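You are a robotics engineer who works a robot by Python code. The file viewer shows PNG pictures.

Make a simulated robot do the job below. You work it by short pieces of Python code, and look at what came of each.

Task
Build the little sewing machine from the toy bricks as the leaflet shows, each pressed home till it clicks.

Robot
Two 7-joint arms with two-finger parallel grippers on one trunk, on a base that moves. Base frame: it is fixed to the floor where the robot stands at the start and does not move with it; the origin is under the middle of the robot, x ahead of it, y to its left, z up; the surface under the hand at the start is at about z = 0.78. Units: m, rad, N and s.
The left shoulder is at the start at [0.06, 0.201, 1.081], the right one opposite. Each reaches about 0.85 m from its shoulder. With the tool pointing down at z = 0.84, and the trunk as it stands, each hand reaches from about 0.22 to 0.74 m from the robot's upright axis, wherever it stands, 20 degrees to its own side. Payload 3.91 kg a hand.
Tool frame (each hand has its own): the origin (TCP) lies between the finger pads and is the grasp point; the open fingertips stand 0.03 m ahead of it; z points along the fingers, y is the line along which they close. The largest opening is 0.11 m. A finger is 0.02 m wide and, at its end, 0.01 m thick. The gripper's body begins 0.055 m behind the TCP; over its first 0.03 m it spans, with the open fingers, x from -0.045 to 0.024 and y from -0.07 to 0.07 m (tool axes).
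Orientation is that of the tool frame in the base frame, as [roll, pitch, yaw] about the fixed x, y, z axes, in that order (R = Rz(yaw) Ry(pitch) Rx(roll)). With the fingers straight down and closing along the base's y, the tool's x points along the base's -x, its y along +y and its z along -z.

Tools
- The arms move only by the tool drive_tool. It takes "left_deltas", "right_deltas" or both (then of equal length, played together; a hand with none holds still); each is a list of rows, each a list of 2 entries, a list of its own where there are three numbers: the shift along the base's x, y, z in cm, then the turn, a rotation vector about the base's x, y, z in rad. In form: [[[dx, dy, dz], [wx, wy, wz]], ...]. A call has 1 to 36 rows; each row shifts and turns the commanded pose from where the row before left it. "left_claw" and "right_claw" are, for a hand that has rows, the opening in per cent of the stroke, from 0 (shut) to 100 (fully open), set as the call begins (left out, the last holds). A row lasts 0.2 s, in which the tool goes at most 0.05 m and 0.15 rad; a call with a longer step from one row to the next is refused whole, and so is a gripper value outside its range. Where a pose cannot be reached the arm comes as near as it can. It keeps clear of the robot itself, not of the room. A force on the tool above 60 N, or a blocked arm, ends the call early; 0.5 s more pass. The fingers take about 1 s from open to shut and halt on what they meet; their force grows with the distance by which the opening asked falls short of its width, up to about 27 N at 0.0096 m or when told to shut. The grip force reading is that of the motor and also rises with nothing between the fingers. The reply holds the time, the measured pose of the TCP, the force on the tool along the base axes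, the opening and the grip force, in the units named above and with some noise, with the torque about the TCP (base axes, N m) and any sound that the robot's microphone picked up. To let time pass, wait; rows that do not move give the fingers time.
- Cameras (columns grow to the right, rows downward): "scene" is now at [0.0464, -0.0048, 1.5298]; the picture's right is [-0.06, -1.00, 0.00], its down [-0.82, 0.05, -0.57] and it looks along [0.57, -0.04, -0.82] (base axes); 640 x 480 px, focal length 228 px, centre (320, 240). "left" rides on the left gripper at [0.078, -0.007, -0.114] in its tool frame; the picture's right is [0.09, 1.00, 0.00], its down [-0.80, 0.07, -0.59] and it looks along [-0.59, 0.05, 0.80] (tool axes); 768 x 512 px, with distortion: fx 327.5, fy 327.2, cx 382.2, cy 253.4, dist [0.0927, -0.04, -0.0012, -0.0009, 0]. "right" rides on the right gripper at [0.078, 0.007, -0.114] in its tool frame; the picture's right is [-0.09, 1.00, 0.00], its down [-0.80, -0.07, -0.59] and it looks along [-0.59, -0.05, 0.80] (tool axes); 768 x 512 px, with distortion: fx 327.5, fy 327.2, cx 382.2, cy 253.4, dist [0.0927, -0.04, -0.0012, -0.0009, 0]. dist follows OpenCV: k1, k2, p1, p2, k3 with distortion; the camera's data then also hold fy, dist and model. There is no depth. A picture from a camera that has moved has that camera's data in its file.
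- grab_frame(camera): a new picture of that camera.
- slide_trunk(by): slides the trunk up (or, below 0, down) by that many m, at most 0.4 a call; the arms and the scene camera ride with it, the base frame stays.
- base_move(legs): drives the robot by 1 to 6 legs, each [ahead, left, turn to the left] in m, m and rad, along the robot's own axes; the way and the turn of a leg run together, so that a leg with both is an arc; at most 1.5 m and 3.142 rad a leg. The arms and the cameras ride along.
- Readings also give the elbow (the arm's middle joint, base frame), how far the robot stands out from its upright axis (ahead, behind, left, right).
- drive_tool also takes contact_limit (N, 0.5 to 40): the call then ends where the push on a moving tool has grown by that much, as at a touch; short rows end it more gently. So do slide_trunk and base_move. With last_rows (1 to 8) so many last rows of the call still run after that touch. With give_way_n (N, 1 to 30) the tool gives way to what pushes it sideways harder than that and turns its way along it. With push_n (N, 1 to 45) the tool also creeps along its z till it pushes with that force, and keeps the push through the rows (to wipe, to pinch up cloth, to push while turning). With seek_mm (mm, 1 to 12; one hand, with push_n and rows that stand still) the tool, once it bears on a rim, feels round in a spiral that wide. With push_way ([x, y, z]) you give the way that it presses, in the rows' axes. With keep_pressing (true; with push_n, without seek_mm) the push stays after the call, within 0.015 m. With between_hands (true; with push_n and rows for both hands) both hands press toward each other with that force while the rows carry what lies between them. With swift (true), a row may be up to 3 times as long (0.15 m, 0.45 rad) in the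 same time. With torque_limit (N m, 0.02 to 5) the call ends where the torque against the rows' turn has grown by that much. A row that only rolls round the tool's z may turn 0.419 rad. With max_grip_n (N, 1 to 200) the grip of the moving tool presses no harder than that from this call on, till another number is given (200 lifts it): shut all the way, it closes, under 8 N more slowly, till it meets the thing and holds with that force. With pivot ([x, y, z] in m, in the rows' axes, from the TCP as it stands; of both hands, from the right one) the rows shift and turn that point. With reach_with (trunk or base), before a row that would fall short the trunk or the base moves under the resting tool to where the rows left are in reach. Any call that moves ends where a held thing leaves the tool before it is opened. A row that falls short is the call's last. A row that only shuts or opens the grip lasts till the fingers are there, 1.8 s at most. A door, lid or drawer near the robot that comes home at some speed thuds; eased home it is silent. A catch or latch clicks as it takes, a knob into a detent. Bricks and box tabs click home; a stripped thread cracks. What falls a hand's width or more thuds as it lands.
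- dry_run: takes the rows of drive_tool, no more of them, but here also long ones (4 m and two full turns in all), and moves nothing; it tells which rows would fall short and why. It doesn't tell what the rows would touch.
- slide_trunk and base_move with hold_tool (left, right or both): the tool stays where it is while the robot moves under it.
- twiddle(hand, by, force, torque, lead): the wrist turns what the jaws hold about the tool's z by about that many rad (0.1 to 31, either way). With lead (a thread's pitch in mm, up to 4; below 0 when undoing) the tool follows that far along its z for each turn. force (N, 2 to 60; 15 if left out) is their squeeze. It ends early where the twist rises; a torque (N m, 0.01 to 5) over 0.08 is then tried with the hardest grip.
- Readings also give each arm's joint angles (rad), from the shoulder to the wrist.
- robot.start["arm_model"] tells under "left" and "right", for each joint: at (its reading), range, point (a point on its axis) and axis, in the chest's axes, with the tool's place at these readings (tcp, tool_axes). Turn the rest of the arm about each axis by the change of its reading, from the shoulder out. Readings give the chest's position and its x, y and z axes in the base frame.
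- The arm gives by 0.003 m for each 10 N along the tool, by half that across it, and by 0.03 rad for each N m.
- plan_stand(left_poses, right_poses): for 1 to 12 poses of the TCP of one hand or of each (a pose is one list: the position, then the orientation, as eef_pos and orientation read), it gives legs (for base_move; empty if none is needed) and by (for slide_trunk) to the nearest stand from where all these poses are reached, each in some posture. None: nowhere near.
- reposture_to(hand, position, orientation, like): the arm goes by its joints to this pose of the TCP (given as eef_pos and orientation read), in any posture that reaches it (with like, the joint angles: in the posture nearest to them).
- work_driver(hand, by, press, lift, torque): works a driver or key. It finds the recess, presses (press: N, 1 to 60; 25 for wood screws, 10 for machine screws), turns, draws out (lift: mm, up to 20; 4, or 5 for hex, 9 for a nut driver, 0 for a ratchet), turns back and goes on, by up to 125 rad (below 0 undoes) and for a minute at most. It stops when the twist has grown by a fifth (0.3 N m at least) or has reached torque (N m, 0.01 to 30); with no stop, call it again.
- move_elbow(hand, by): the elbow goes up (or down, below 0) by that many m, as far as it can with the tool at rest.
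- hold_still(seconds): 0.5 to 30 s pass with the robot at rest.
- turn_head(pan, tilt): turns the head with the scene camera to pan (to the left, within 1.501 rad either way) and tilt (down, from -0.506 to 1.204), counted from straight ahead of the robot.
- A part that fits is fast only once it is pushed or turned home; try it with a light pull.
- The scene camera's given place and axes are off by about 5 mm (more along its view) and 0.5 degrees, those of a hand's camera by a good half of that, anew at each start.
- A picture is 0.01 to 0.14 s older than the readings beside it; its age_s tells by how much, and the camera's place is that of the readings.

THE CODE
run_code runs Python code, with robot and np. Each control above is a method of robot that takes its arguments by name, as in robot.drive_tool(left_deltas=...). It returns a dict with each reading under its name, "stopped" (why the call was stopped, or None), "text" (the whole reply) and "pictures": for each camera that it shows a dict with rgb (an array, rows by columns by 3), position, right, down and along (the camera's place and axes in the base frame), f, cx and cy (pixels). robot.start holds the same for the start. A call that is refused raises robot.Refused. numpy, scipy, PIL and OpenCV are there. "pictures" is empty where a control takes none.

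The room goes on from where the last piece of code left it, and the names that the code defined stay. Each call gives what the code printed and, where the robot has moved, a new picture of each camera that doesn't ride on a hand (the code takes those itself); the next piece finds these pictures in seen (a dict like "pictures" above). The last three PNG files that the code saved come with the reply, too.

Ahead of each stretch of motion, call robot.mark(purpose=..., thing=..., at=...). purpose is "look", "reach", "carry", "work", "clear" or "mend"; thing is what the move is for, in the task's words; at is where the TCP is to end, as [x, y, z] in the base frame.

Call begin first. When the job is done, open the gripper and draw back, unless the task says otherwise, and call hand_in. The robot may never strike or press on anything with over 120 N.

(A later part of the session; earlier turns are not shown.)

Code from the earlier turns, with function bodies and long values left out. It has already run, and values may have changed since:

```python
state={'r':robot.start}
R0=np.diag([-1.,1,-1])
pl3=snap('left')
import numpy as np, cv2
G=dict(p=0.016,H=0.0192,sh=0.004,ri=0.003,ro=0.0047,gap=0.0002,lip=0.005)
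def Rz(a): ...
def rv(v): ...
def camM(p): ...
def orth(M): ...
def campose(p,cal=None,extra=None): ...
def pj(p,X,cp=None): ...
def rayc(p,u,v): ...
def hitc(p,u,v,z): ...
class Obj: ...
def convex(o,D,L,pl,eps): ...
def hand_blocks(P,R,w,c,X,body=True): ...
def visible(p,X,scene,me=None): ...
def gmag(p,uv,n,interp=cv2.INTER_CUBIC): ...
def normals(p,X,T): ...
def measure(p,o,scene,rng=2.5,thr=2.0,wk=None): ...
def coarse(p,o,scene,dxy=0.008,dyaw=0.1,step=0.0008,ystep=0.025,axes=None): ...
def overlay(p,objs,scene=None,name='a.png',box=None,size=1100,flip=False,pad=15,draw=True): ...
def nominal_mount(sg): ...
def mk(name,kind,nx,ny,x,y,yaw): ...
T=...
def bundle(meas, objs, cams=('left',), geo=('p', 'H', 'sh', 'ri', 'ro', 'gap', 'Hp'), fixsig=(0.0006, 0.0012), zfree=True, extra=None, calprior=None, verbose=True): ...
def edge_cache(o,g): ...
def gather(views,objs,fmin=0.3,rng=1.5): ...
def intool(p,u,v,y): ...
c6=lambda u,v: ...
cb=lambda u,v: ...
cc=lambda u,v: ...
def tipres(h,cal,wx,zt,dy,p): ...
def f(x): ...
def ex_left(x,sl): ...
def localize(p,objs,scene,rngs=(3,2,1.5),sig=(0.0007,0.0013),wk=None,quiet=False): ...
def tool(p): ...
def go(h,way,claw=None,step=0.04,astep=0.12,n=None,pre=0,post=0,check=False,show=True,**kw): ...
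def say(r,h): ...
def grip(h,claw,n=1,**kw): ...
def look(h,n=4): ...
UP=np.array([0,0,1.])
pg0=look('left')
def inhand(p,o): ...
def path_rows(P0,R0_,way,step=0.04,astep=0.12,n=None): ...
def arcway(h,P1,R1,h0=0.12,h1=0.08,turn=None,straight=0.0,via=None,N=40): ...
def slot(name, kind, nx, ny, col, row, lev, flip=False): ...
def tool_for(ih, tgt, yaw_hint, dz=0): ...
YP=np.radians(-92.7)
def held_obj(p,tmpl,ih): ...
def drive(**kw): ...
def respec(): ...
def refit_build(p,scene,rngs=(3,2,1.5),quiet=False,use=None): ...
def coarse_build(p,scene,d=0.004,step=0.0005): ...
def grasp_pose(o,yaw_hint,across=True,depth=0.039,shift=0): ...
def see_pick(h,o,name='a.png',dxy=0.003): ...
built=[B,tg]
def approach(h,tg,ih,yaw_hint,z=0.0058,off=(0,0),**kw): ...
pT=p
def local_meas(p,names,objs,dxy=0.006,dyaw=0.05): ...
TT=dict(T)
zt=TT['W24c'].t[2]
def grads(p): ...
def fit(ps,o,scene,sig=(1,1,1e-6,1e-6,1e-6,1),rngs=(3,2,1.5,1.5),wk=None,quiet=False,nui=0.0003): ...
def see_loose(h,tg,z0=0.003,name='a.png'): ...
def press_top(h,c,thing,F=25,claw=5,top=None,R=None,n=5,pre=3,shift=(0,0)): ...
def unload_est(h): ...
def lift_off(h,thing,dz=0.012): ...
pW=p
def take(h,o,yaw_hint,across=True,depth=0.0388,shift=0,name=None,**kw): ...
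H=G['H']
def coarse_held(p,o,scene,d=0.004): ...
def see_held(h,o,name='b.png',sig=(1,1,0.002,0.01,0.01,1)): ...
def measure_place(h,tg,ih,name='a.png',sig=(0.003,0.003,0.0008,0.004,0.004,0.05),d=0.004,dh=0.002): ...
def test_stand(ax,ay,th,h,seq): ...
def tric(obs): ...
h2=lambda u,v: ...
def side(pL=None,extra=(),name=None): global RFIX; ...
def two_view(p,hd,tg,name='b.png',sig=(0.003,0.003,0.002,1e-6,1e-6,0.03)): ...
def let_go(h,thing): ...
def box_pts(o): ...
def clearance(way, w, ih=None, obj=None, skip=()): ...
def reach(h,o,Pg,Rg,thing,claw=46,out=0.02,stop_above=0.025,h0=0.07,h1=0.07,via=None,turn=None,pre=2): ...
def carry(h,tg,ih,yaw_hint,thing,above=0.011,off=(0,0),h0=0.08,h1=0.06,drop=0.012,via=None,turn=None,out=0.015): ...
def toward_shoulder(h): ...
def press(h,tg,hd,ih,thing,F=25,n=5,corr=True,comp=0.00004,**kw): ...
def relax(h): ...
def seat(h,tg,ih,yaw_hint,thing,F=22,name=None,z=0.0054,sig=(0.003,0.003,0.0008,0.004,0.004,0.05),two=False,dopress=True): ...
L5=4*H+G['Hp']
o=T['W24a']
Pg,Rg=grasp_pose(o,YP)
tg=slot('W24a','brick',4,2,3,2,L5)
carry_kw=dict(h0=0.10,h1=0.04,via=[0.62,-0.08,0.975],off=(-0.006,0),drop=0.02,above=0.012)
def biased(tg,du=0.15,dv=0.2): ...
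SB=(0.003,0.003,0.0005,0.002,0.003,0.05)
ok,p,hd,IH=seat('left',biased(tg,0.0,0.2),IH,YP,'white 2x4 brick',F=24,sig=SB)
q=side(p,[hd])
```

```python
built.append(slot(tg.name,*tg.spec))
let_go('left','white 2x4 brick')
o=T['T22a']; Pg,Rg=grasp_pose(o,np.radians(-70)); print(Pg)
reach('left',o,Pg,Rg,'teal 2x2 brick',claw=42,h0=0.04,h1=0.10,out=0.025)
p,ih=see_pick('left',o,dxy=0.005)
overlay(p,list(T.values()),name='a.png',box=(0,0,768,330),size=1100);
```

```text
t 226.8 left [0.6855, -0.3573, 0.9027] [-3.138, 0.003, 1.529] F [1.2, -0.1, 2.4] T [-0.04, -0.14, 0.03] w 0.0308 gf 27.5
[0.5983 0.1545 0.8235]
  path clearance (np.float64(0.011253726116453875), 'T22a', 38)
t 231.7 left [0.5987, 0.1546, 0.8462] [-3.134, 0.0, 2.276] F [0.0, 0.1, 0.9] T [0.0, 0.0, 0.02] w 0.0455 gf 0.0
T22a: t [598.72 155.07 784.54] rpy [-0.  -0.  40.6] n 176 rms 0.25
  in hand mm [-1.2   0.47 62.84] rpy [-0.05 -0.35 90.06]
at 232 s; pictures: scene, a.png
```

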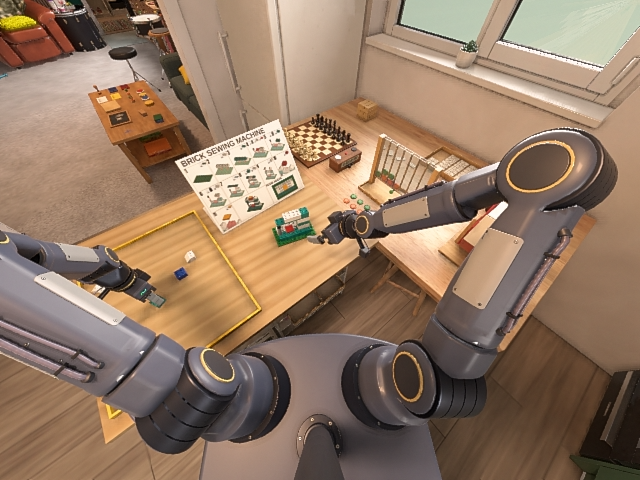

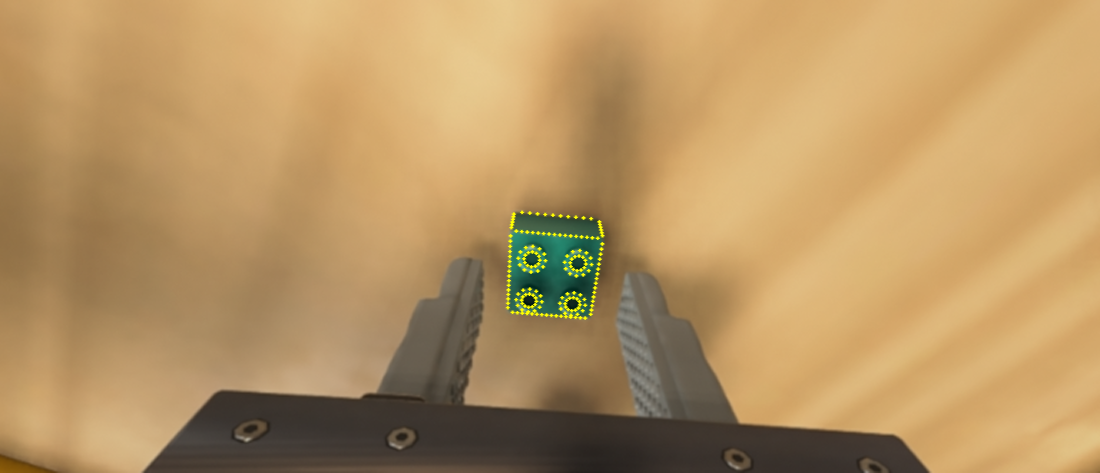

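```python
p,IH=take('left',o,np.radians(-70),depth=0.037)
assert 0.028<state['r']['left_grip_width']<0.033
del T['T22a']; tg=slot('T22a','brick',2,2,1,2,L5)
carry('left',tg,IH,YP,'teal 2x2 brick',h0=0.12,h1=0.04,off=(-0.006,0),drop=0.02,above=0.012)
p,hd,IH=measure_place('left',tg,IH,d=0.004,sig=SB)
```

```text
t 232.5 left [0.5985, 0.1539, 0.8196] [3.138, 0.003, 2.277] F [0.0, 0.3, -0.5] T [0.02, 0.01, 0.01] w 0.0455 gf 0.2
t 233.8 left [0.5988, 0.154, 0.8201] [3.14, 0.002, 2.277] F [-0.6, -0.2, -0.5] T [0.04, -0.01, 0.02] w 0.0312 gf 26.4
T22a: t [597.26 153.81 784.44] rpy [-0.02 -0.03 39.84] n 149 rms 0.32
  in hand mm [-0.15  0.09 36.94] rpy [ 0.11 -0.04 89.41]
  path clearance (np.float64(0.01706862211083129), 'W24a', 35)
t 237.9 left [0.6889, -0.3038, 0.9156] [3.141, -0.001, 1.535] F [-0.5, -1.1, -0.3] T [0.02, -0.01, 0.0] w 0.0312 gf 27.0
  build [ 684.4 -357.4] yaw -92.60 step [ 0.4  -0.35  0.69 -0.91 -2.02 -0.83] n 774 rms 0.29
  in hand mm [-0.33  0.3  36.9 ] rpy [ 0.12 -0.03 89.84]
  off target u,v,z mm [-5.93  3.06 12.1 ] rpy [ 0.04 -0.3   0.35] n 144 rms 0.24
at 238 s; pictures: scene, a.png
```

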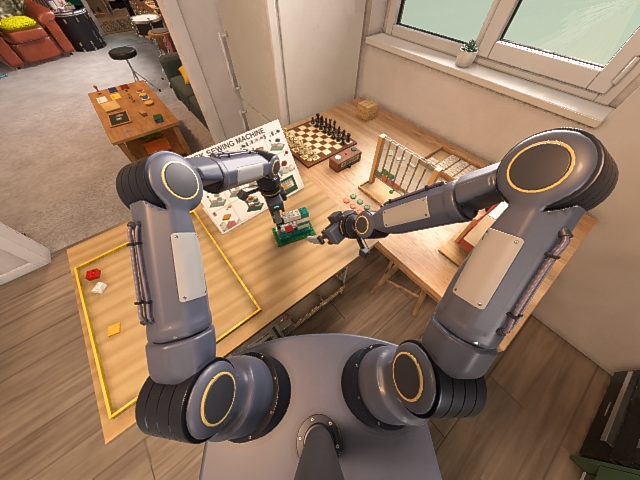

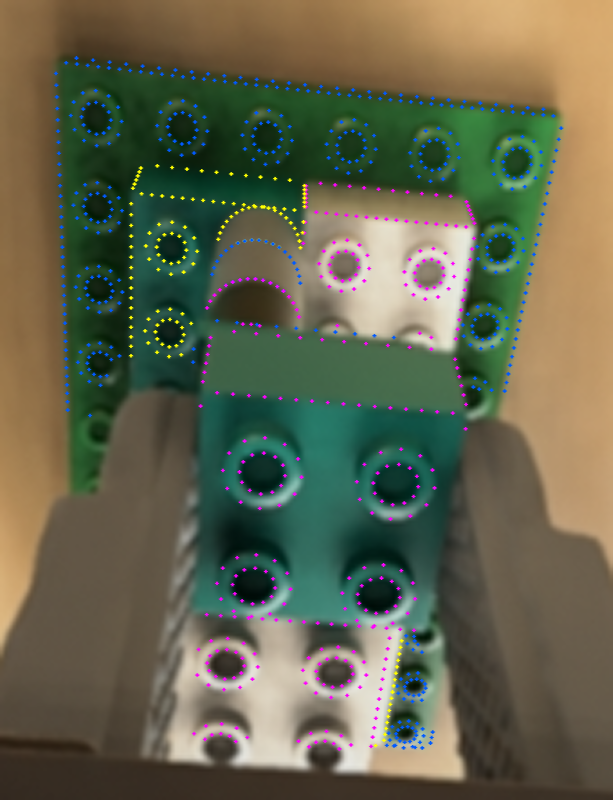

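```python
ok,p,hd,IH=seat('left',biased(tg,0.0,0.2),IH,YP,'teal 2x2 brick',F=17,sig=SB); print(ok)
q=side(p,[hd]); overlay(q,[hd]+built,name='b.png',flip=True,box=(310,130,470,230),size=1280,draw=False);
```

```text
t 238.7 left [0.6872, -0.3088, 0.9092] [3.14, 0.0, 1.526] F [-0.8, -0.6, 0.5] T [0.02, 0.04, 0.01] w 0.0312 gf 27.3
  build [ 684.1 -357.8] yaw -92.71 step [ 0.22  0.11 -2.02 -0.91 -2.03 -2.3 ] n 752 rms 0.31
  in hand mm [-0.3   0.28 36.89] rpy [ 0.12 -0.02 89.9 ]
  off target u,v,z mm [-0.4   0.15  5.19] rpy [ 0.06 -0.14 -0.08] n 151 rms 0.26
t 239.5 left [0.6865, -0.3091, 0.9067] [3.14, 0.0, 1.528] F [1.1, -0.5, 1.0] T [0.0, 0.03, 0.01] w 0.0312 gf 27.1
  build [ 684.7 -357.9] yaw -92.39 step [ 0.09 -0.12 -4.36 -0.49 -1.91 -2.22] n 759 rms 0.34
  in hand mm [-0.29  0.27 36.87] rpy [ 0.13  0.   89.93]
  off target u,v,z mm [0.55 0.42 2.93] rpy [-0.01 -0.14 -0.16] n 151 rms 0.26
t 240.7 left [0.6865, -0.3093, 0.904] [-3.14, 0.004, 1.531] F [-0.9, 0.3, 17.3] T [-0.02, 0.03, -0.01] w 0.0312 gf 27.0
    | heard: click
  build [ 684.2 -356.7] yaw -92.42 step [ 0.43 -0.27 -0.62  0.16 -1.39 -1.95] n 744 rms 0.34
  in hand mm [-0.34  0.27 36.84] rpy [ 0.12  0.02 89.88]
  off target u,v,z mm [ 0.64  0.27 -0.83] rpy [-0.14 -0.02 -0.11] n 146 rms 0.36
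True
  view fix [-4.39  2.29 -0.64  3.31 -3.3  -0.59] n 2010 rms 0.41
at 241 s; pictures: scene, b.png
```

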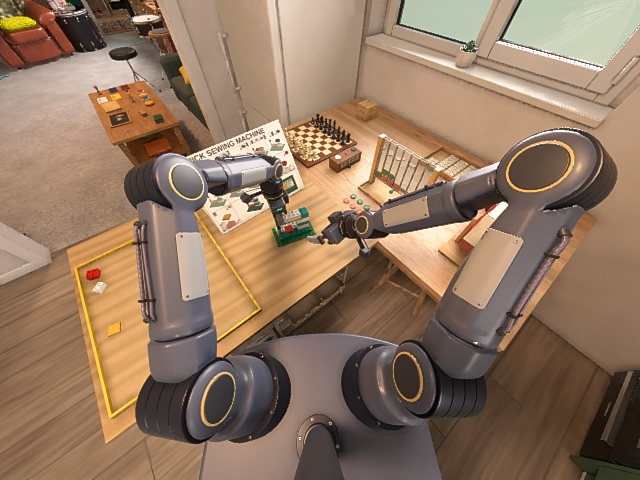

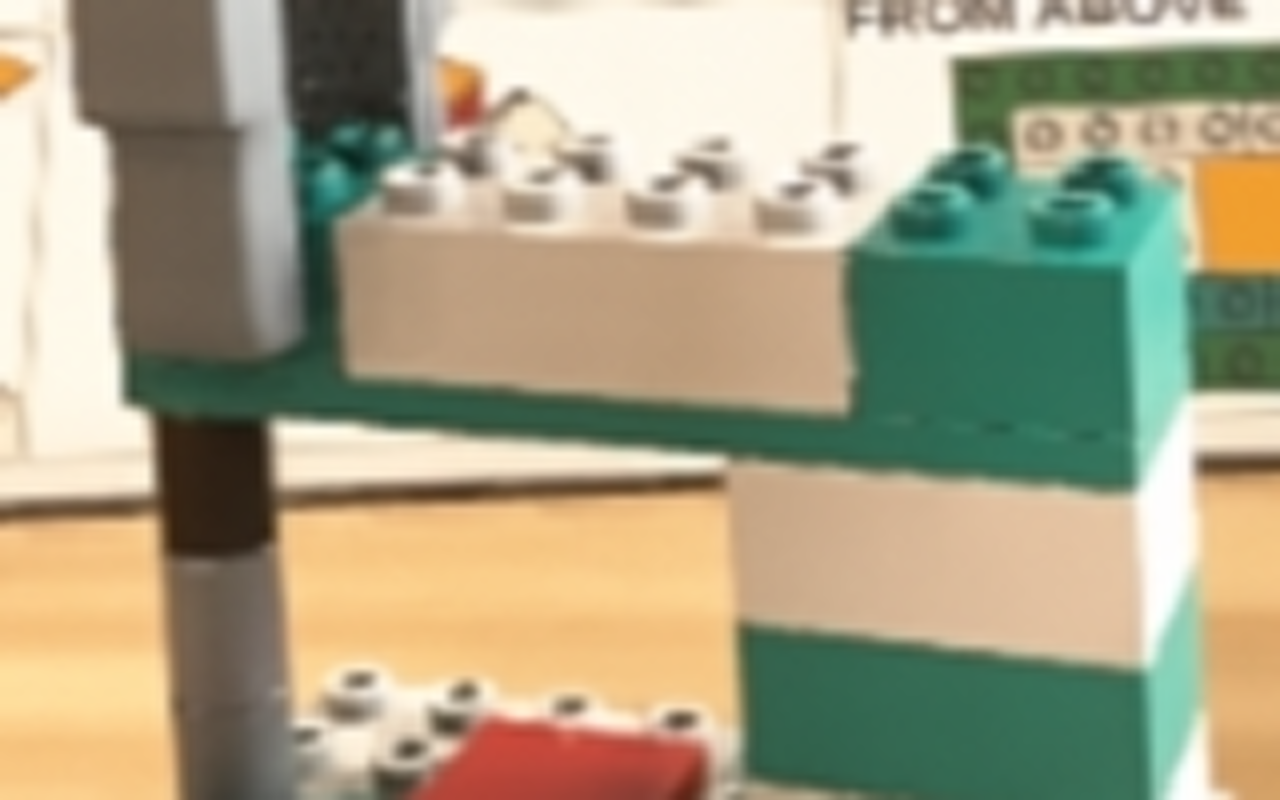

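```python
built.append(slot(tg.name,*tg.spec)); L6=L5+H
let_go('left','teal 2x2 brick')
o=T['Sb']; print(o.t,np.degrees(o.yaw)); Pg,Rg=grasp_pose(o,np.radians(59),depth=0.0365)
bx,by,bt=state['r']['robot x, y, heading']; dB=np.array([0.166-bx,-0.135-by,0])
robot.mark(purpose='reach',thing='white slope brick',at=Pg.tolist())
way=arcway('left',Pg+UP*0.04-dB,Rg,0.04,0.07,straight=0.025,turn=1); print(clearance(way[2:],0.046))
go('left',way,claw=42,pre=2,check=True,step=0.045,astep=0.145)
leg=Rz(-bt)@dB
r=robot.base_move(legs=[[float(leg[0]),float(leg[1]),0]],hold_tool='right'); state['r']=r; say(r,'left'); print(r['robot x, y, heading'],r['right_eef_pos'],r['left_joint angles'])
p,ih=see_pick('left',o,dxy=0.005)
overlay(p,list(T.values()),name='a.png',box=(0,0,768,330),size=1300);
```

```text
t 241.3 left [0.6863, -0.3093, 0.9041] [3.141, 0.002, 1.531] F [1.6, -0.7, 1.9] T [0.01, -0.03, 0.0] w 0.0312 gf 26.7
[0.736  0.334  0.7845] 58.9306934642915
(np.float64(0.012729539412324523), 'T22a', 0)
t 247.5 left [0.6678, 0.2777, 0.8616] [-3.14, -0.002, -2.114] F [0.2, 0.2, -0.2] T [-0.01, -0.02, -0.01] w 0.0457 gf 0.0
t 250.0 left [0.7363, 0.332, 0.8605] [-3.14, -0.002, -2.114] F [-0.1, -0.2, 0.0] T [0.01, 0.0, -0.03] w 0.0457 gf 0.0
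[0.1676, -0.1371, -0.382] [0.5283, -0.424, 0.9523] [0.705, 0.766, -0.468, 1.22, 0.173, 0.913, 0.314]
Sb: t [735.08 334.99 784.54] rpy [ 0.   -0.   58.65] n 134 rms 0.26
  in hand mm [-1.72  0.64 77.13] rpy [-0.01 -0.1  -0.13]
at 250 s; pictures: scene, a.png
```

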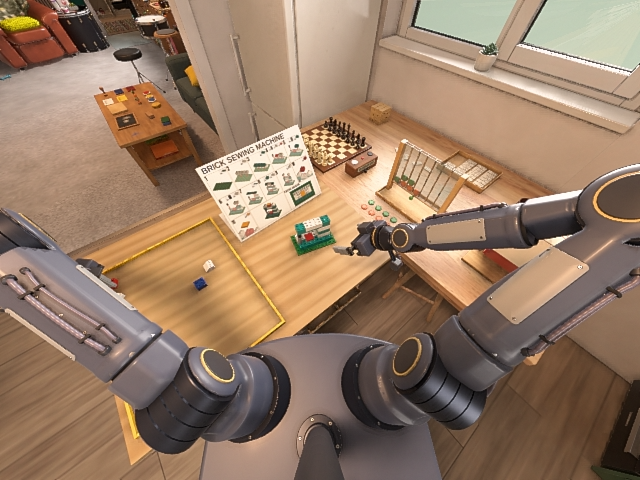

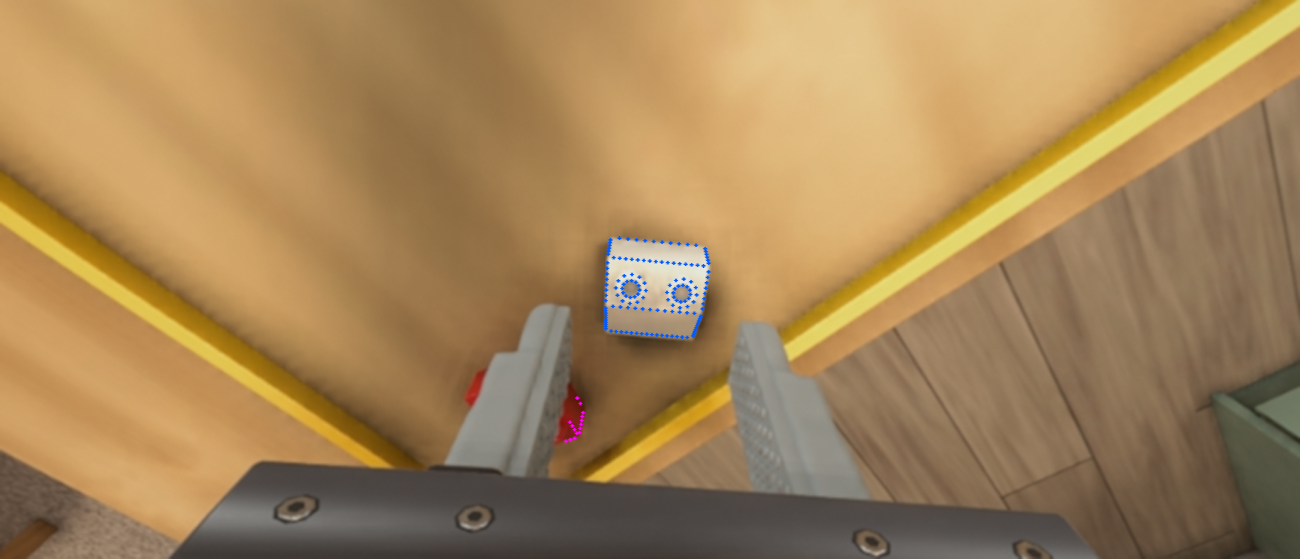

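```python
p,IH=take('left',o,np.radians(59),depth=0.036,name='c.png')
assert 0.028<state['r']['left_grip_width']<0.033
del T['Sb']; tg=slot('Sb','slope',2,2,7,2,L6)
carry('left',tg,IH,YP,'white slope brick',h0=0.13,h1=0.05,via=[0.68,-0.05,0.99],turn=-1)
p,hd,IH=measure_place('left',tg,IH,d=0.004,sig=SB)
```

```text
t 251.1 left [0.7363, 0.3345, 0.8202] [-3.141, -0.004, -2.114] F [0.1, -0.4, -0.5] T [-0.02, -0.03, -0.02] w 0.0457 gf 0.0
t 252.3 left [0.7362, 0.3343, 0.8205] [3.141, -0.005, -2.114] F [-0.3, -0.1, 0.3] T [0.01, 0.01, 0.0] w 0.0309 gf 27.1
Sb: t [736.57 335.6  785.93] rpy [-0.01 -0.12 58.19] n 88 rms 0.42
  in hand mm [-0.81 -0.08 33.94] rpy [-0.02 -0.36 -0.45]
  path clearance (np.float64(0.0280014154639522), 'W24a', 35)
t 257.9 left [0.6836, -0.4036, 0.9339] [3.14, -0.003, 1.535] F [0.6, 0.7, 0.6] T [-0.02, 0.01, 0.01] w 0.0309 gf 27.1
  build [ 684.4 -356.5] yaw -92.67 step [ 0.76 -0.29  5.7  -0.25 -2.08 -3.34] n 917 rms 0.34
  in hand mm [-0.21  0.04 34.13] rpy [-0.03 -0.36 -0.22]
  off target u,v,z mm [-0.32  1.05 12.27] rpy [ 0.15 -0.24  0.28] n 100 rms 0.45
at 258 s; pictures: scene, c.png, a.png
```

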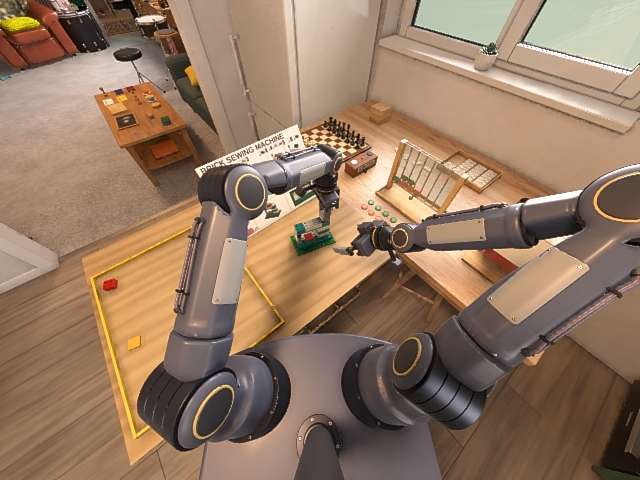

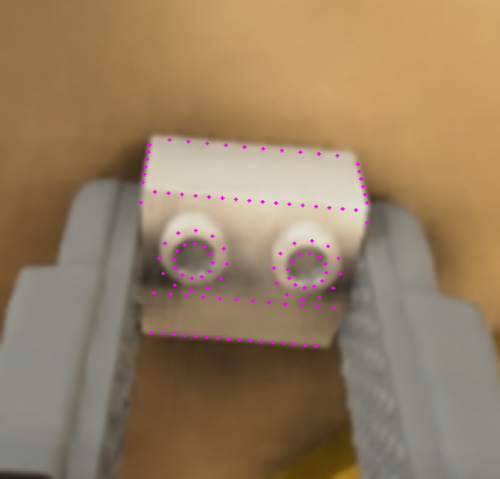

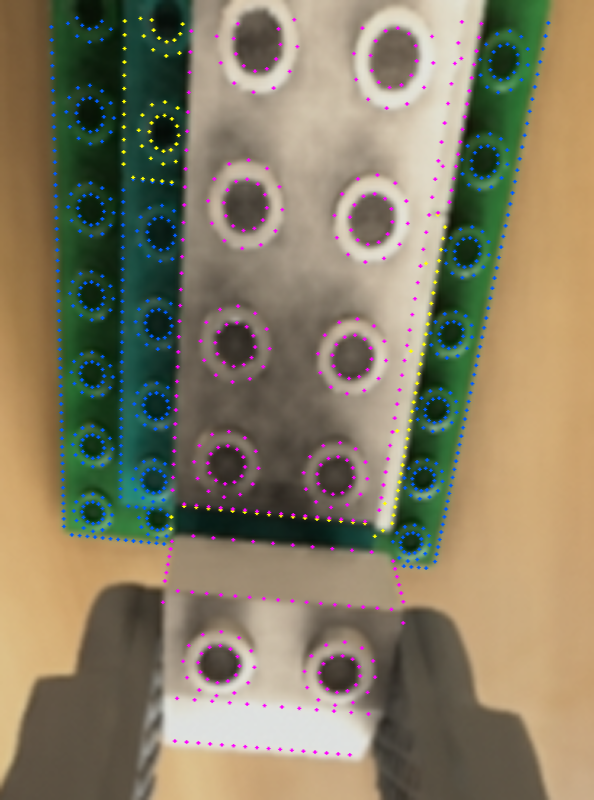

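```python
for lip in (0.003,0.004,0.005,0.006,0.007):
    G['lip']=lip; out=[]
    for pp,n in((pg0,'Sa'),(pl3,'Sa'),(pW,'Sb'),(pT,'Sb')):
        c=TT[n].copy(); c.t=(T['Sa'].t if n=='Sa' else np.array([0.736,0.334,zt])).copy(); c.R=Rz(np.radians(102.3 if n=='Sa' else 58.8))
        coarse(pp,c,[c],0.003,0.02,step=0.0005); fit(pp,c,[c],sig=(1,1,1,1e-6,1e-6,1),quiet=True); out+=[c.rms,c.t[2]*1000-784.5]
    c=hd.copy(); fit(p,c,built+[c],sig=(1,1,1,1e-6,1e-6,1),quiet=True); P,R=tool(p)
    print(lip,np.round(out,2),'held',round(c.rms,2),np.round(R.T@(c.t-P)*1000,2))
```

```text
0.003 [ 0.32 -0.98  0.41  0.77  0.27  0.32  0.29 -0.03] held 0.33 [-1.25  0.17 36.2 ]
0.004 [ 0.34 -0.06  0.22 -0.24  0.3   0.34  0.43 -0.41] held 0.33 [-1.24  0.17 36.19]
0.005 [ 0.27 -0.1   0.42 -1.36  0.32  0.36  0.28 -0.57] held 0.33 [-1.24  0.17 36.18]
0.006 [ 0.24 -1.56  0.2  -1.6   0.31  0.53  0.19 -0.25] held 0.39 [-0.84  0.12 35.16]
0.007 [0.17 0.15 0.16 0.19 0.24 0.28 0.18 0.31] held 0.3 [-1.33  0.18 36.41]
at 258 s; pictures: none, as the robot has not moved
```

```python
for lip in (0.0064,0.007,0.0077,0.0085,0.0096):
    G['lip']=lip; out=[]
    for pp,n in((pg0,'Sa'),(pl3,'Sa'),(pW,'Sb'),(pT,'Sb')):
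        c=TT[n].copy(); c.t=(T['Sa'].t if n=='Sa' else np.array([0.736,0.334,zt])).copy(); c.R=Rz(np.radians(102.3 if n=='Sa' else 58.8))
        coarse(pp,c,[c],0.003,0.02,step=0.0005); fit(pp,c,[c],sig=(1,1,1,1e-6,1e-6,1),quiet=True); out+=[c.rms,c.t[2]*1000-784.5]
    c=hd.copy(); P,R=tool(p); c.t=P+R@np.array([-0.0013,0.0002,0.0363]); fit(p,c,built+[c],sig=(1,1,1,1e-6,1e-6,1),quiet=True)
    print(lip,np.round(out,2),'held',round(c.rms,2),np.round(R.T@(c.t-P)*1000,2))
G['lip']=0.007
IH=(np.array([-0.0013,0.0002,0.0363]),R0@Rz(np.radians(-0.2)))
p,hd,IH=measure_place('left',tg,IH,d=0.002,sig=SB,dh=0)
q,c=two_view(p,hd,tg)
```

```text
0.0064 [ 0.16 -0.99  0.15 -0.93  0.25  0.5   0.17 -0.02] held 0.37 [-0.95  0.14 35.47]
0.007 [0.17 0.15 0.16 0.19 0.24 0.28 0.18 0.31] held 0.3 [-1.33  0.18 36.41]
0.0077 [ 0.39 -0.28  0.26  0.78  0.29 -0.24  0.23  0.44] held 0.32 [-1.87  0.26 37.71]
0.0085 [ 0.21 -0.68  0.25 -0.68  0.41 -0.19  0.35  0.33] held 0.51 [-1.48  0.2  36.78]
0.0096 [ 0.3  -0.69  0.23 -0.81  0.3   0.21  0.29  0.04] held 0.33 [-1.24  0.17 36.19]
  build [ 684.4 -356.5] yaw -92.67 step [ 0.51 -0.5   0.01 -0.27 -2.1  -3.4 ] n 920 rms 0.34
  in hand mm [-1.16  0.18 36.27] rpy [-0.   -0.   -0.04]
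  off target u,v,z mm [ 0.63  1.2  10.11] rpy [0.18 0.11 0.46] n 115 rms 0.30
  view fix [-5.02  3.14 -0.22  3.51 -5.09 -4.43] n 2056 rms 0.42
  two views off u,v,z [ 0.43  1.17 10.47] n 141 rms 0.32
at 258 s; pictures: a.png, b.png
```

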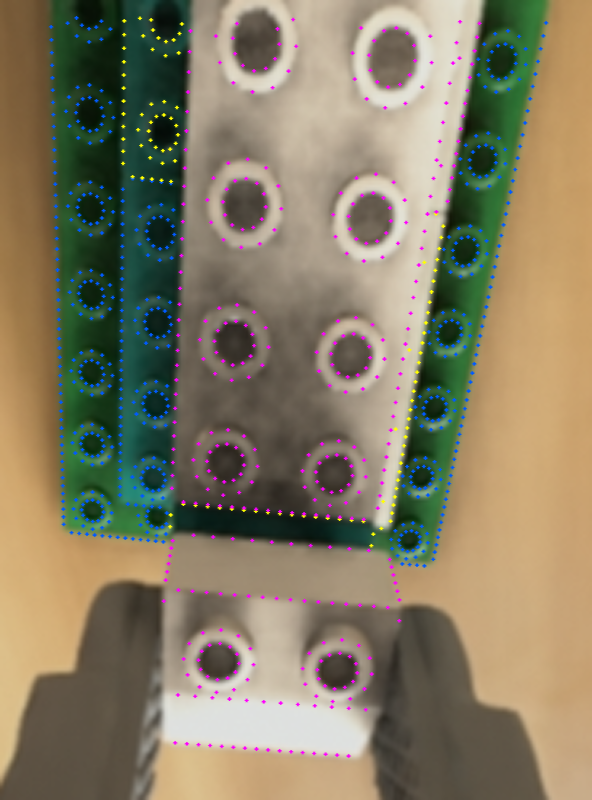

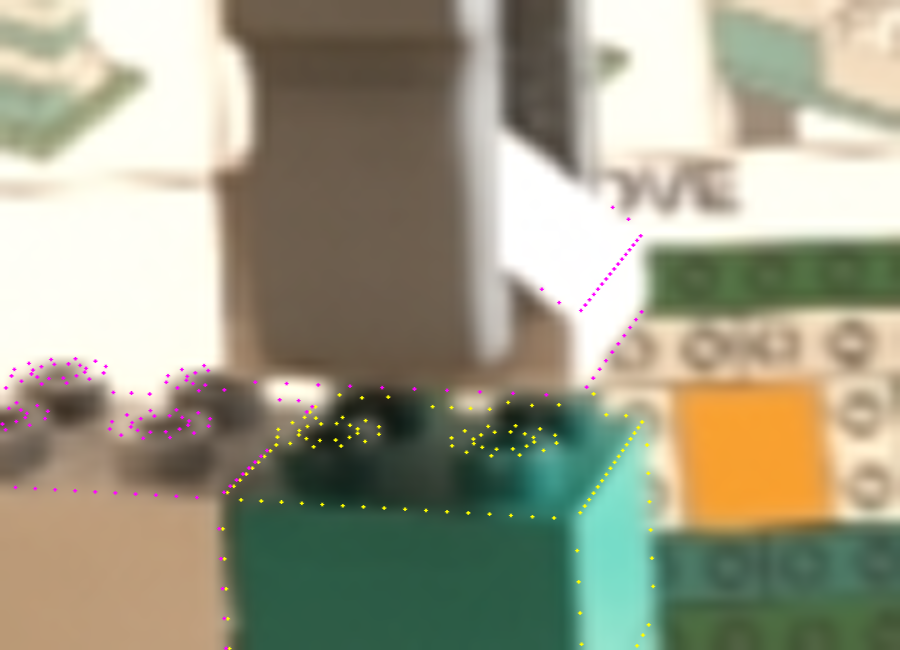

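```python
G['lip']=0.0068; SS=(0.003,0.003,0.0002,0.001,0.001,0.05)
ok,p,hd,IH=seat('left',biased(tg,0.2,0.2),IH,YP,'white slope brick',F=17,sig=SS); print(ok)
```

```text
t 258.5 left [0.6829, -0.4021, 0.928] [-3.131, -0.002, 1.53] F [0.4, -0.3, -0.5] T [-0.03, 0.04, 0.01] w 0.0309 gf 26.8
  build [ 685.  -356.8] yaw -92.52 step [ 0.52 -0.34  2.7   0.14 -1.84 -1.6 ] n 939 rms 0.35
  in hand mm [-1.19  0.2  36.26] rpy [-0.   -0.01 -0.1 ]
  off target u,v,z mm [-0.49  0.53  4.61] rpy [-0.51 -0.02 -0.02] n 114 rms 0.32
t 259.3 left [0.6807, -0.4047, 0.9267] [-3.138, -0.002, 1.53] F [-0.2, 0.1, 3.5] T [0.03, -0.03, 0.0] w 0.0309 gf 27.3
  build [ 682.8 -357.3] yaw -92.59 step [-0.17  0.03  8.75 -0.66 -1.67 -2.82] n 915 rms 0.33
  in hand mm [-1.19  0.2  36.25] rpy [-0.   -0.01 -0.09]
  off target u,v,z mm [ 0.44 -0.68  3.91] rpy [-0.12  0.02  0.06] n 114 rms 0.32
t 260.1 left [0.6824, -0.4042, 0.9257] [-3.134, -0.004, 1.532] F [-0.6, 0.0, 2.5] T [-0.01, 0.01, 0.03] w 0.0309 gf 27.1
  build [ 684.3 -356.3] yaw -92.52 step [ 0.   -0.06  1.2  -0.9  -2.24 -1.38] n 919 rms 0.35
  in hand mm [-1.19  0.21 36.24] rpy [-0.   -0.01 -0.09]
  off target u,v,z mm [0.3  0.03 2.94] rpy [-0.24  0.11  0.05] n 115 rms 0.33
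t 261.4 left [0.682, -0.404, 0.9214] [-3.136, -0.003, 1.53] F [-0.6, -1.5, 17.9] T [0.16, 0.07, -0.04] w 0.0309 gf 27.0
    | heard: click
  build [ 683.8 -356. ] yaw -92.56 step [ 0.49 -0.22 -0.7   0.67 -0.41 -2.18] n 896 rms 0.36
  in hand mm [-1.21  0.18 36.24] rpy [-0.   -0.02 -0.12]
  off target u,v,z mm [ 0.37  0.14 -0.47] rpy [-0.15 -0.04  0.02] n 115 rms 0.34
True
at 261 s; pictures: scene
```

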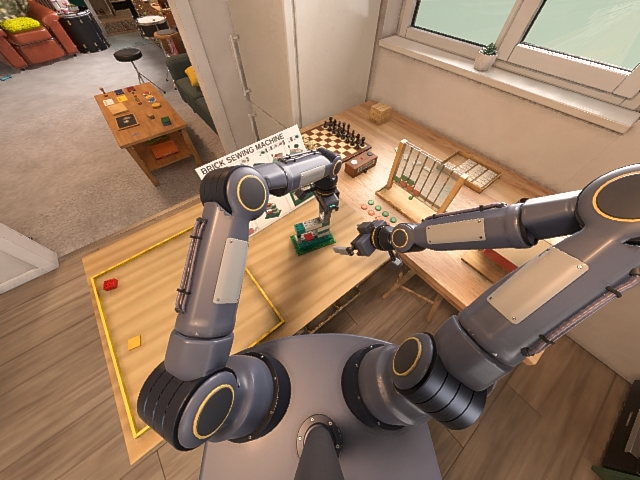

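```python
built.append(slot(tg.name,*tg.spec))
let_go('left','white slope brick')
o=T['Sa']; Pg,Rg=grasp_pose(o,np.radians(-78),depth=0.036); print(Pg)
reach('left',o,Pg,Rg,'white slope brick',claw=42,h0=0.04,h1=0.11,out=0.025,via=[0.69,-0.12,0.975])
p,ih=see_pick('left',o,dxy=0.005)
overlay(p,list(T.values()),name='a.png',box=(0,0,768,330),size=1100);
```

```text
t 262.0 left [0.6822, -0.404, 0.9215] [-3.135, -0.001, 1.53] F [-1.2, -0.6, 2.7] T [-0.08, -0.05, 0.02] w 0.0309 gf 26.6
[0.7288 0.0374 0.8205]
  path clearance (np.float64(0.00916873243133762), 'Sa', 38)
t 266.6 left [0.7307, 0.0375, 0.8449] [-3.138, -0.001, 1.786] F [0.1, -0.4, -0.5] T [0.01, -0.03, 0.02] w 0.0457 gf 0.1
Sa: t [729.37  37.82 784.54] rpy [  0.     0.   102.53] n 124 rms 0.18
  in hand mm [-0.32 -1.05 61.02] rpy [  -0.28    0.01 -179.86]
at 267 s; pictures: scene, a.png
```

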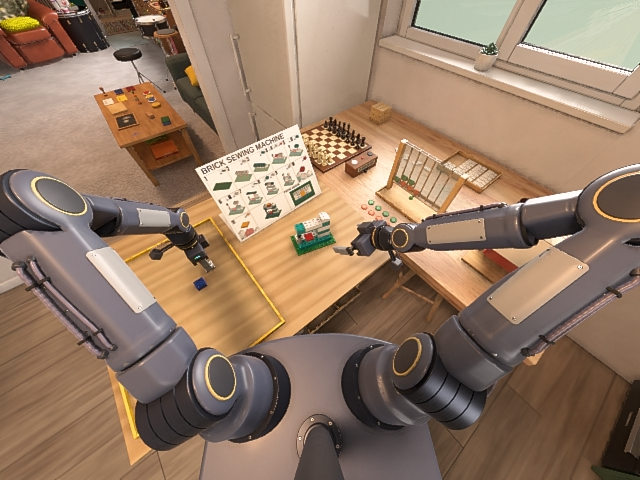

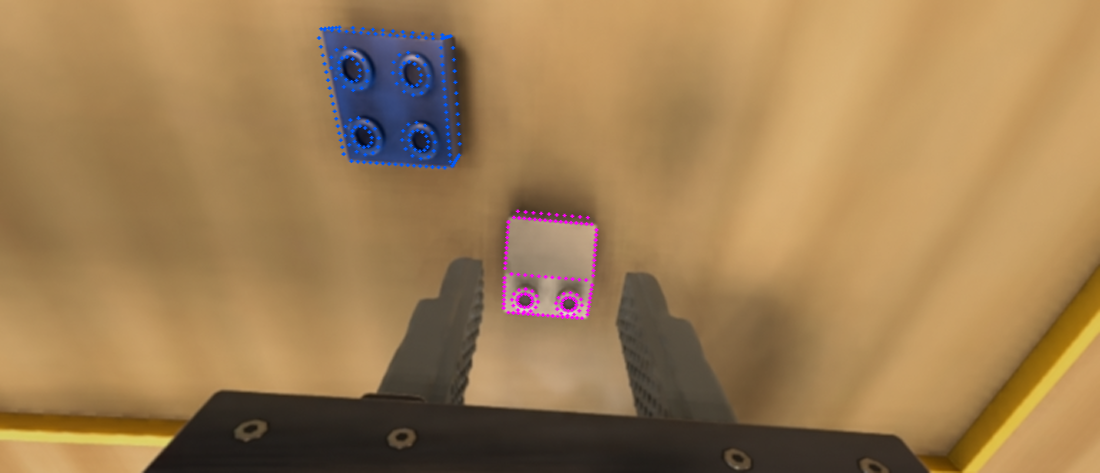

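```python
p,IH=take('left',o,np.radians(-78),depth=0.036)
assert 0.028<state['r']['left_grip_width']<0.033
del T['Sa']; tg=slot('Sa','slope',2,2,1,2,L6,True)
carry('left',tg,IH,YP,'white slope brick',h0=0.12,h1=0.04,via=[0.69,-0.10,0.97])
p,hd,IH=measure_place('left',tg,IH,d=0.004,sig=SB)
q,c=two_view(p,hd,tg)
```

```text
t 267.4 left [0.728, 0.0354, 0.8195] [3.141, 0.003, 1.787] F [-0.7, 0.1, -0.5] T [0.01, 0.01, 0.0] w 0.0457 gf 0.1
t 268.5 left [0.7285, 0.0362, 0.8197] [3.138, -0.004, 1.788] F [-0.1, 0.1, 0.0] T [0.03, -0.03, -0.01] w 0.0304 gf 26.8
Sa: t [726.87  36.62 783.72] rpy [ -0.12  -0.26 102.05] n 100 rms 0.24
  in hand mm [ 0.06  0.04 35.43] rpy [  0.01   0.01 179.74]
  path clearance (np.float64(0.02598976368790268), 'T22a', 35)
t 271.9 left [0.6865, -0.3094, 0.9354] [3.137, 0.002, 1.533] F [0.3, 0.2, -0.6] T [0.02, -0.05, 0.03] w 0.0304 gf 27.1
  build [ 683.6 -356. ] yaw -92.44 step [ 0.83 -0.91  2.06  0.09 -2.43 -2.11] n 877 rms 0.29
  in hand mm [-0.05  0.11 35.55] rpy [  0.01   0.01 179.78]
  off target u,v,z mm [-0.16  0.95 12.17] rpy [-0.37  0.22 -0.09] n 102 rms 0.24
  view fix [-5.15  2.44 -0.01  3.39 -4.19 -1.28] n 2123 rms 0.41
  two views off u,v,z [-0.26  0.94 12.35] n 175 rms 0.38
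at 272 s; pictures: scene, a.png, b.png
```

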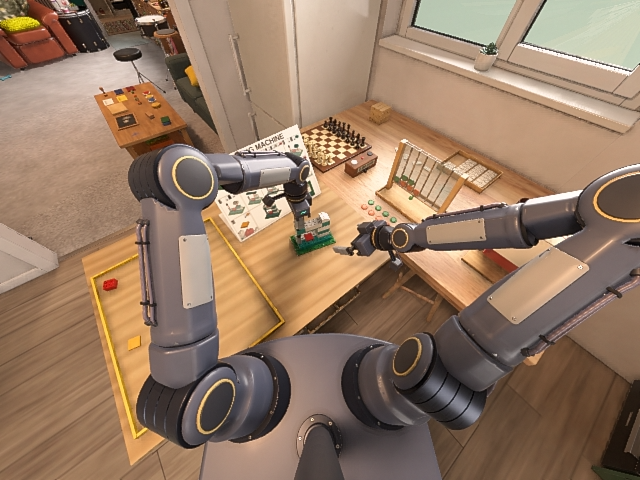

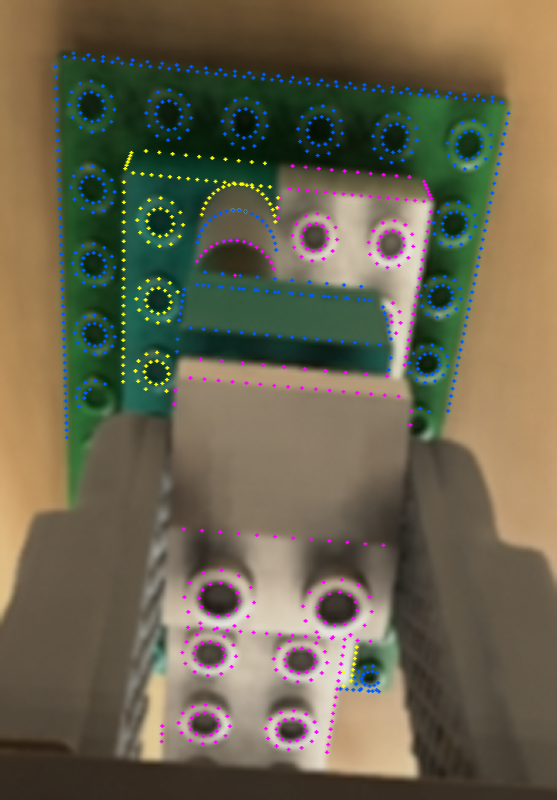

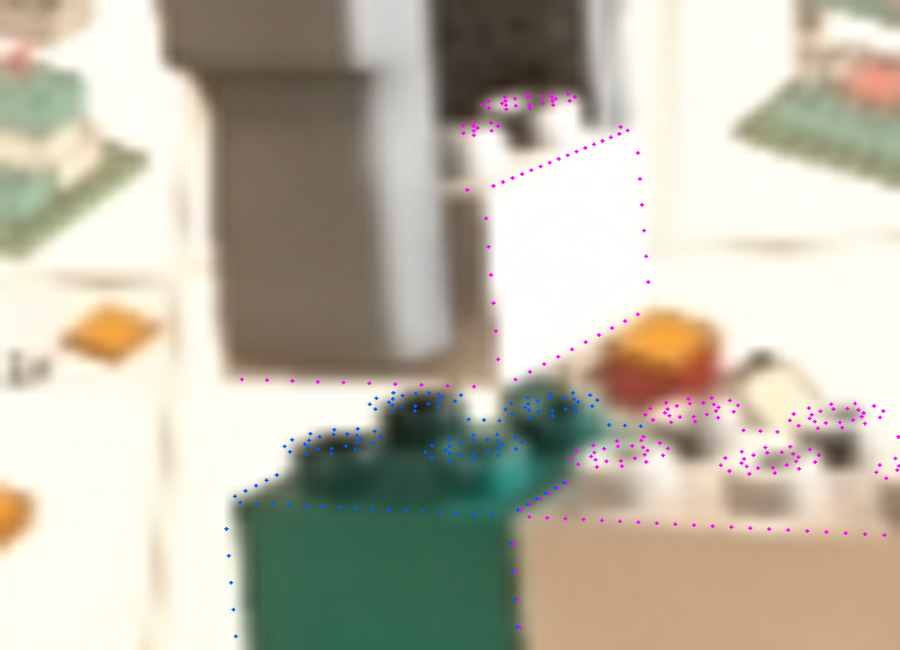

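```python
ok,p,hd,IH=seat('left',biased(tg,0.3,0.25),IH,YP,'white slope brick',F=17,sig=SS); print(ok)
```

```text
t 272.7 left [0.6881, -0.3085, 0.9286] [-3.139, -0.004, 1.533] F [0.0, 0.2, 0.1] T [0.0, 0.01, 0.01] w 0.0304 gf 27.4
  build [ 684.1 -355.1] yaw -92.45 step [ 0.5  -0.69 -0.14  0.27 -2.53 -1.74] n 827 rms 0.32
  in hand mm [-0.06  0.1  35.57] rpy [  0.01   0.01 179.83]
  off target u,v,z mm [0.   0.73 5.59] rpy [ 0.15 -0.12  0.01] n 101 rms 0.19
t 273.5 left [0.6868, -0.3083, 0.9271] [-3.139, -0.004, 1.533] F [0.0, 0.1, 1.4] T [-0.01, -0.01, -0.02] w 0.0304 gf 27.1
  build [ 682.6 -356.4] yaw -92.15 step [ 0.47 -0.26 -4.85 -0.36 -1.97 -1.88] n 829 rms 0.32
  in hand mm [-0.08  0.1  35.59] rpy [  0.01   0.01 179.82]
  off target u,v,z mm [-0.15  0.22  3.22] rpy [ 0.12 -0.06 -0.28] n 101 rms 0.20
t 274.7 left [0.685, -0.3082, 0.9227] [-3.139, -0.004, 1.533] F [0.1, 1.8, 16.5] T [0.17, 0.11, -0.03] w 0.0304 gf 27.4
    | heard: click
  build [ 684.  -356.3] yaw -92.18 step [ 0.44  0.07 -0.39 -1.07 -1.53 -1.35] n 808 rms 0.28
  in hand mm [-0.11  0.11 35.61] rpy [  0.01   0.01 179.9 ]
  off target u,v,z mm [-0.26  0.15  0.04] rpy [ 0.09 -0.1  -0.18] n 102 rms 0.28
True
at 275 s; pictures: scene
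```

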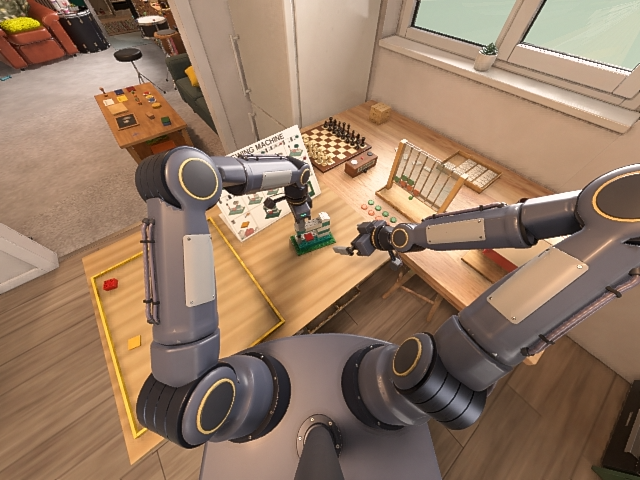

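```python
built.append(slot(tg.name,*tg.spec))
let_go('left','white slope brick')
o=T['R22']; Pg,Rg=grasp_pose(o,YP,depth=0.0385); print(Pg)
reach('left',o,Pg,Rg,'red 2x2 brick',claw=42,h0=0.04,h1=0.10,out=0.025,via=[0.69,0.0,0.95])
p,ih=see_pick('left',o,dxy=0.005)
overlay(p,list(T.values()),name='a.png',box=(0,0,768,330),size=1100);
```

```text
t 275.4 left [0.6851, -0.3083, 0.9228] [-3.139, -0.004, 1.533] F [-0.2, -0.6, -0.5] T [0.05, -0.09, 0.0] w 0.0304 gf 27.4
[0.7983 0.3523 0.823 ]
  path clearance (np.float64(0.010876560515595301), 'R22', 38)
t 281.2 left [0.7966, 0.3521, 0.8475] [-3.139, 0.003, 1.511] F [-0.2, -0.2, 0.1] T [-0.02, 0.0, 0.04] w 0.0459 gf 0.1
R22: t [797.75 350.06 784.54] rpy [ 0.    0.   -3.38] n 180 rms 0.31
  in hand mm [-1.9   1.06 64.36] rpy [ 0.31 -0.28 89.91]
at 281 s; pictures: scene, a.png
```

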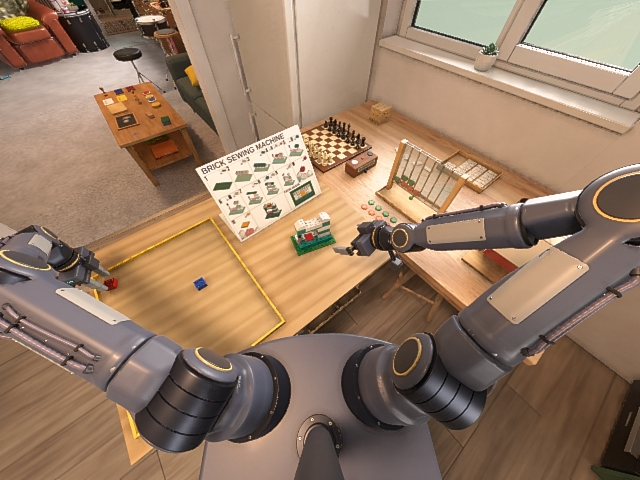

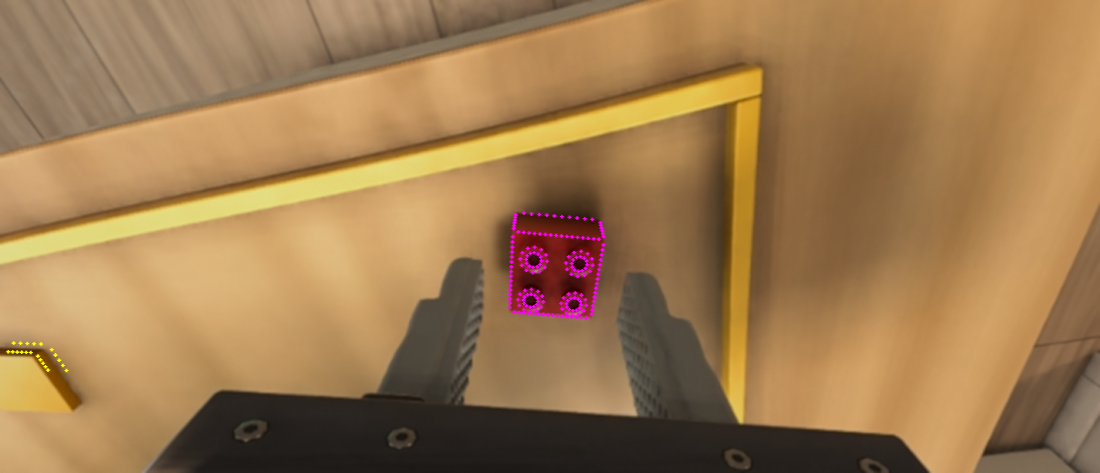

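```python
p,IH=take('left',o,YP,depth=0.0375)
assert 0.028<state['r']['left_grip_width']<0.033
del T['R22']; tg=slot('R22','brick',2,2,4,2,L6)
carry('left',tg,IH,YP,'red 2x2 brick',h0=0.12,h1=0.05,via=[0.68,0.0,1.0],drop=0.022)
p,hd,IH=measure_place('left',tg,IH,d=0.004,sig=SB)
```

```text
t 282.2 left [0.7988, 0.3499, 0.8207] [3.136, 0.001, 1.505] F [-0.3, -0.4, -0.4] T [0.01, -0.02, 0.02] w 0.0459 gf 0.0
t 283.4 left [0.7989, 0.3495, 0.8206] [3.138, 0.0, 1.504] F [0.4, 0.4, 0.0] T [0.0, -0.02, 0.03] w 0.0309 gf 26.7
R22: t [796.78 350.78 784.27] rpy [ 0.12 -0.12 -3.74] n 149 rms 0.33
  in hand mm [-0.11  0.23 36.7 ] rpy [ 0.14  0.09 90.06]
  path clearance (np.float64(0.02182623895870139), 'Sa', 35)
t 288.8 left [0.6865, -0.3557, 0.9333] [3.141, 0.006, 1.534] F [-0.6, 0.0, 0.3] T [0.0, 0.02, 0.01] w 0.0309 gf 26.9
  build [ 684.6 -356.2] yaw -92.26 step [ 1.09 -0.82 -1.39  0.41 -2.6  -4.33] n 951 rms 0.36
  in hand mm [-0.16  0.32 36.63] rpy [ 0.14  0.09 90.35]
  off target u,v,z mm [ 0.53  1.73 10.25] rpy [-0.34 -0.14  0.43] n 149 rms 0.23
at 289 s; pictures: scene, a.png
```

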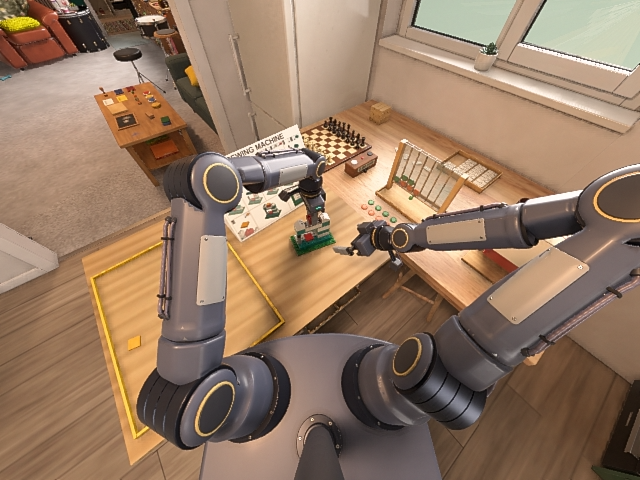

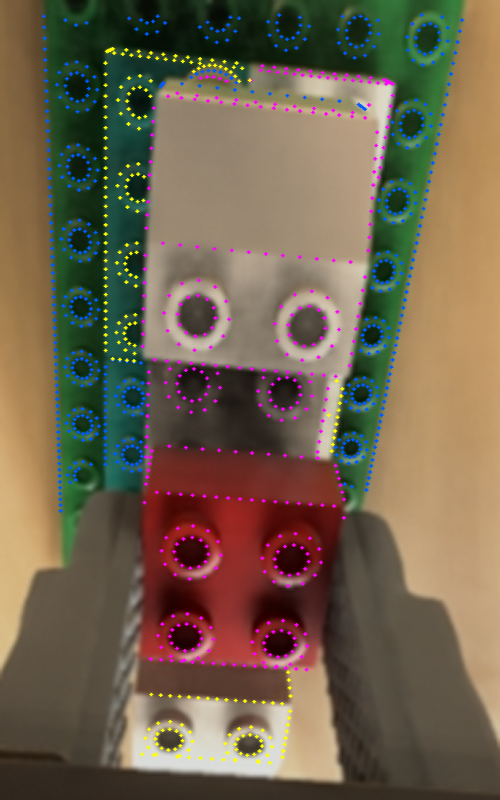

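```python
ok,p,hd,IH=seat('left',biased(tg,0.15,0.2),IH,YP,'red 2x2 brick',F=17,sig=SB); print(ok)
```

```text
t 289.5 left [0.6852, -0.3558, 0.9298] [3.141, -0.005, 1.526] F [-0.2, -0.8, 0.3] T [0.0, 0.01, 0.01] w 0.0309 gf 27.2
  build [ 685.  -355.5] yaw -92.33 step [ 0.9  -0.81 -1.31  0.61 -3.4  -4.59] n 945 rms 0.40
  in hand mm [-0.09  0.3  36.52] rpy [ 0.13  0.1  90.31]
  off target u,v,z mm [ 0.82 -0.33  5.03] rpy [ 0.34 -0.21  0.  ] n 149 rms 0.24
t 290.6 left [0.6848, -0.3561, 0.9257] [3.139, -0.005, 1.526] F [0.1, -0.1, 2.0] T [0.0, -0.02, 0.02] w 0.0309 gf 27.2
  build [ 682.9 -355.6] yaw -92.31 step [ -0.06  -0.14 -19.62  -0.47  -2.01  -5.68] n 900 rms 0.39
  in hand mm [-0.05  0.3  36.45] rpy [ 0.13  0.11 90.24]
  off target u,v,z mm [0.11 0.11 3.07] rpy [ 0.22 -0.19 -0.06] n 148 rms 0.24
t 291.7 left [0.6852, -0.3561, 0.9228] [3.138, -0.002, 1.527] F [0.1, 1.3, 16.8] T [0.05, 0.03, 0.04] w 0.0309 gf 26.9
    | heard: click
  build [ 684.1 -356. ] yaw -92.36 step [ 0.62 -0.85 -0.87 -0.45 -3.17 -3.86] n 928 rms 0.42
  in hand mm [-0.02  0.29 36.39] rpy [ 0.12  0.12 90.24]
  off target u,v,z mm [ 0.16  0.1  -0.41] rpy [ 0.14 -0.36 -0.04] n 149 rms 0.25
True
at 292 s; pictures: scene
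```

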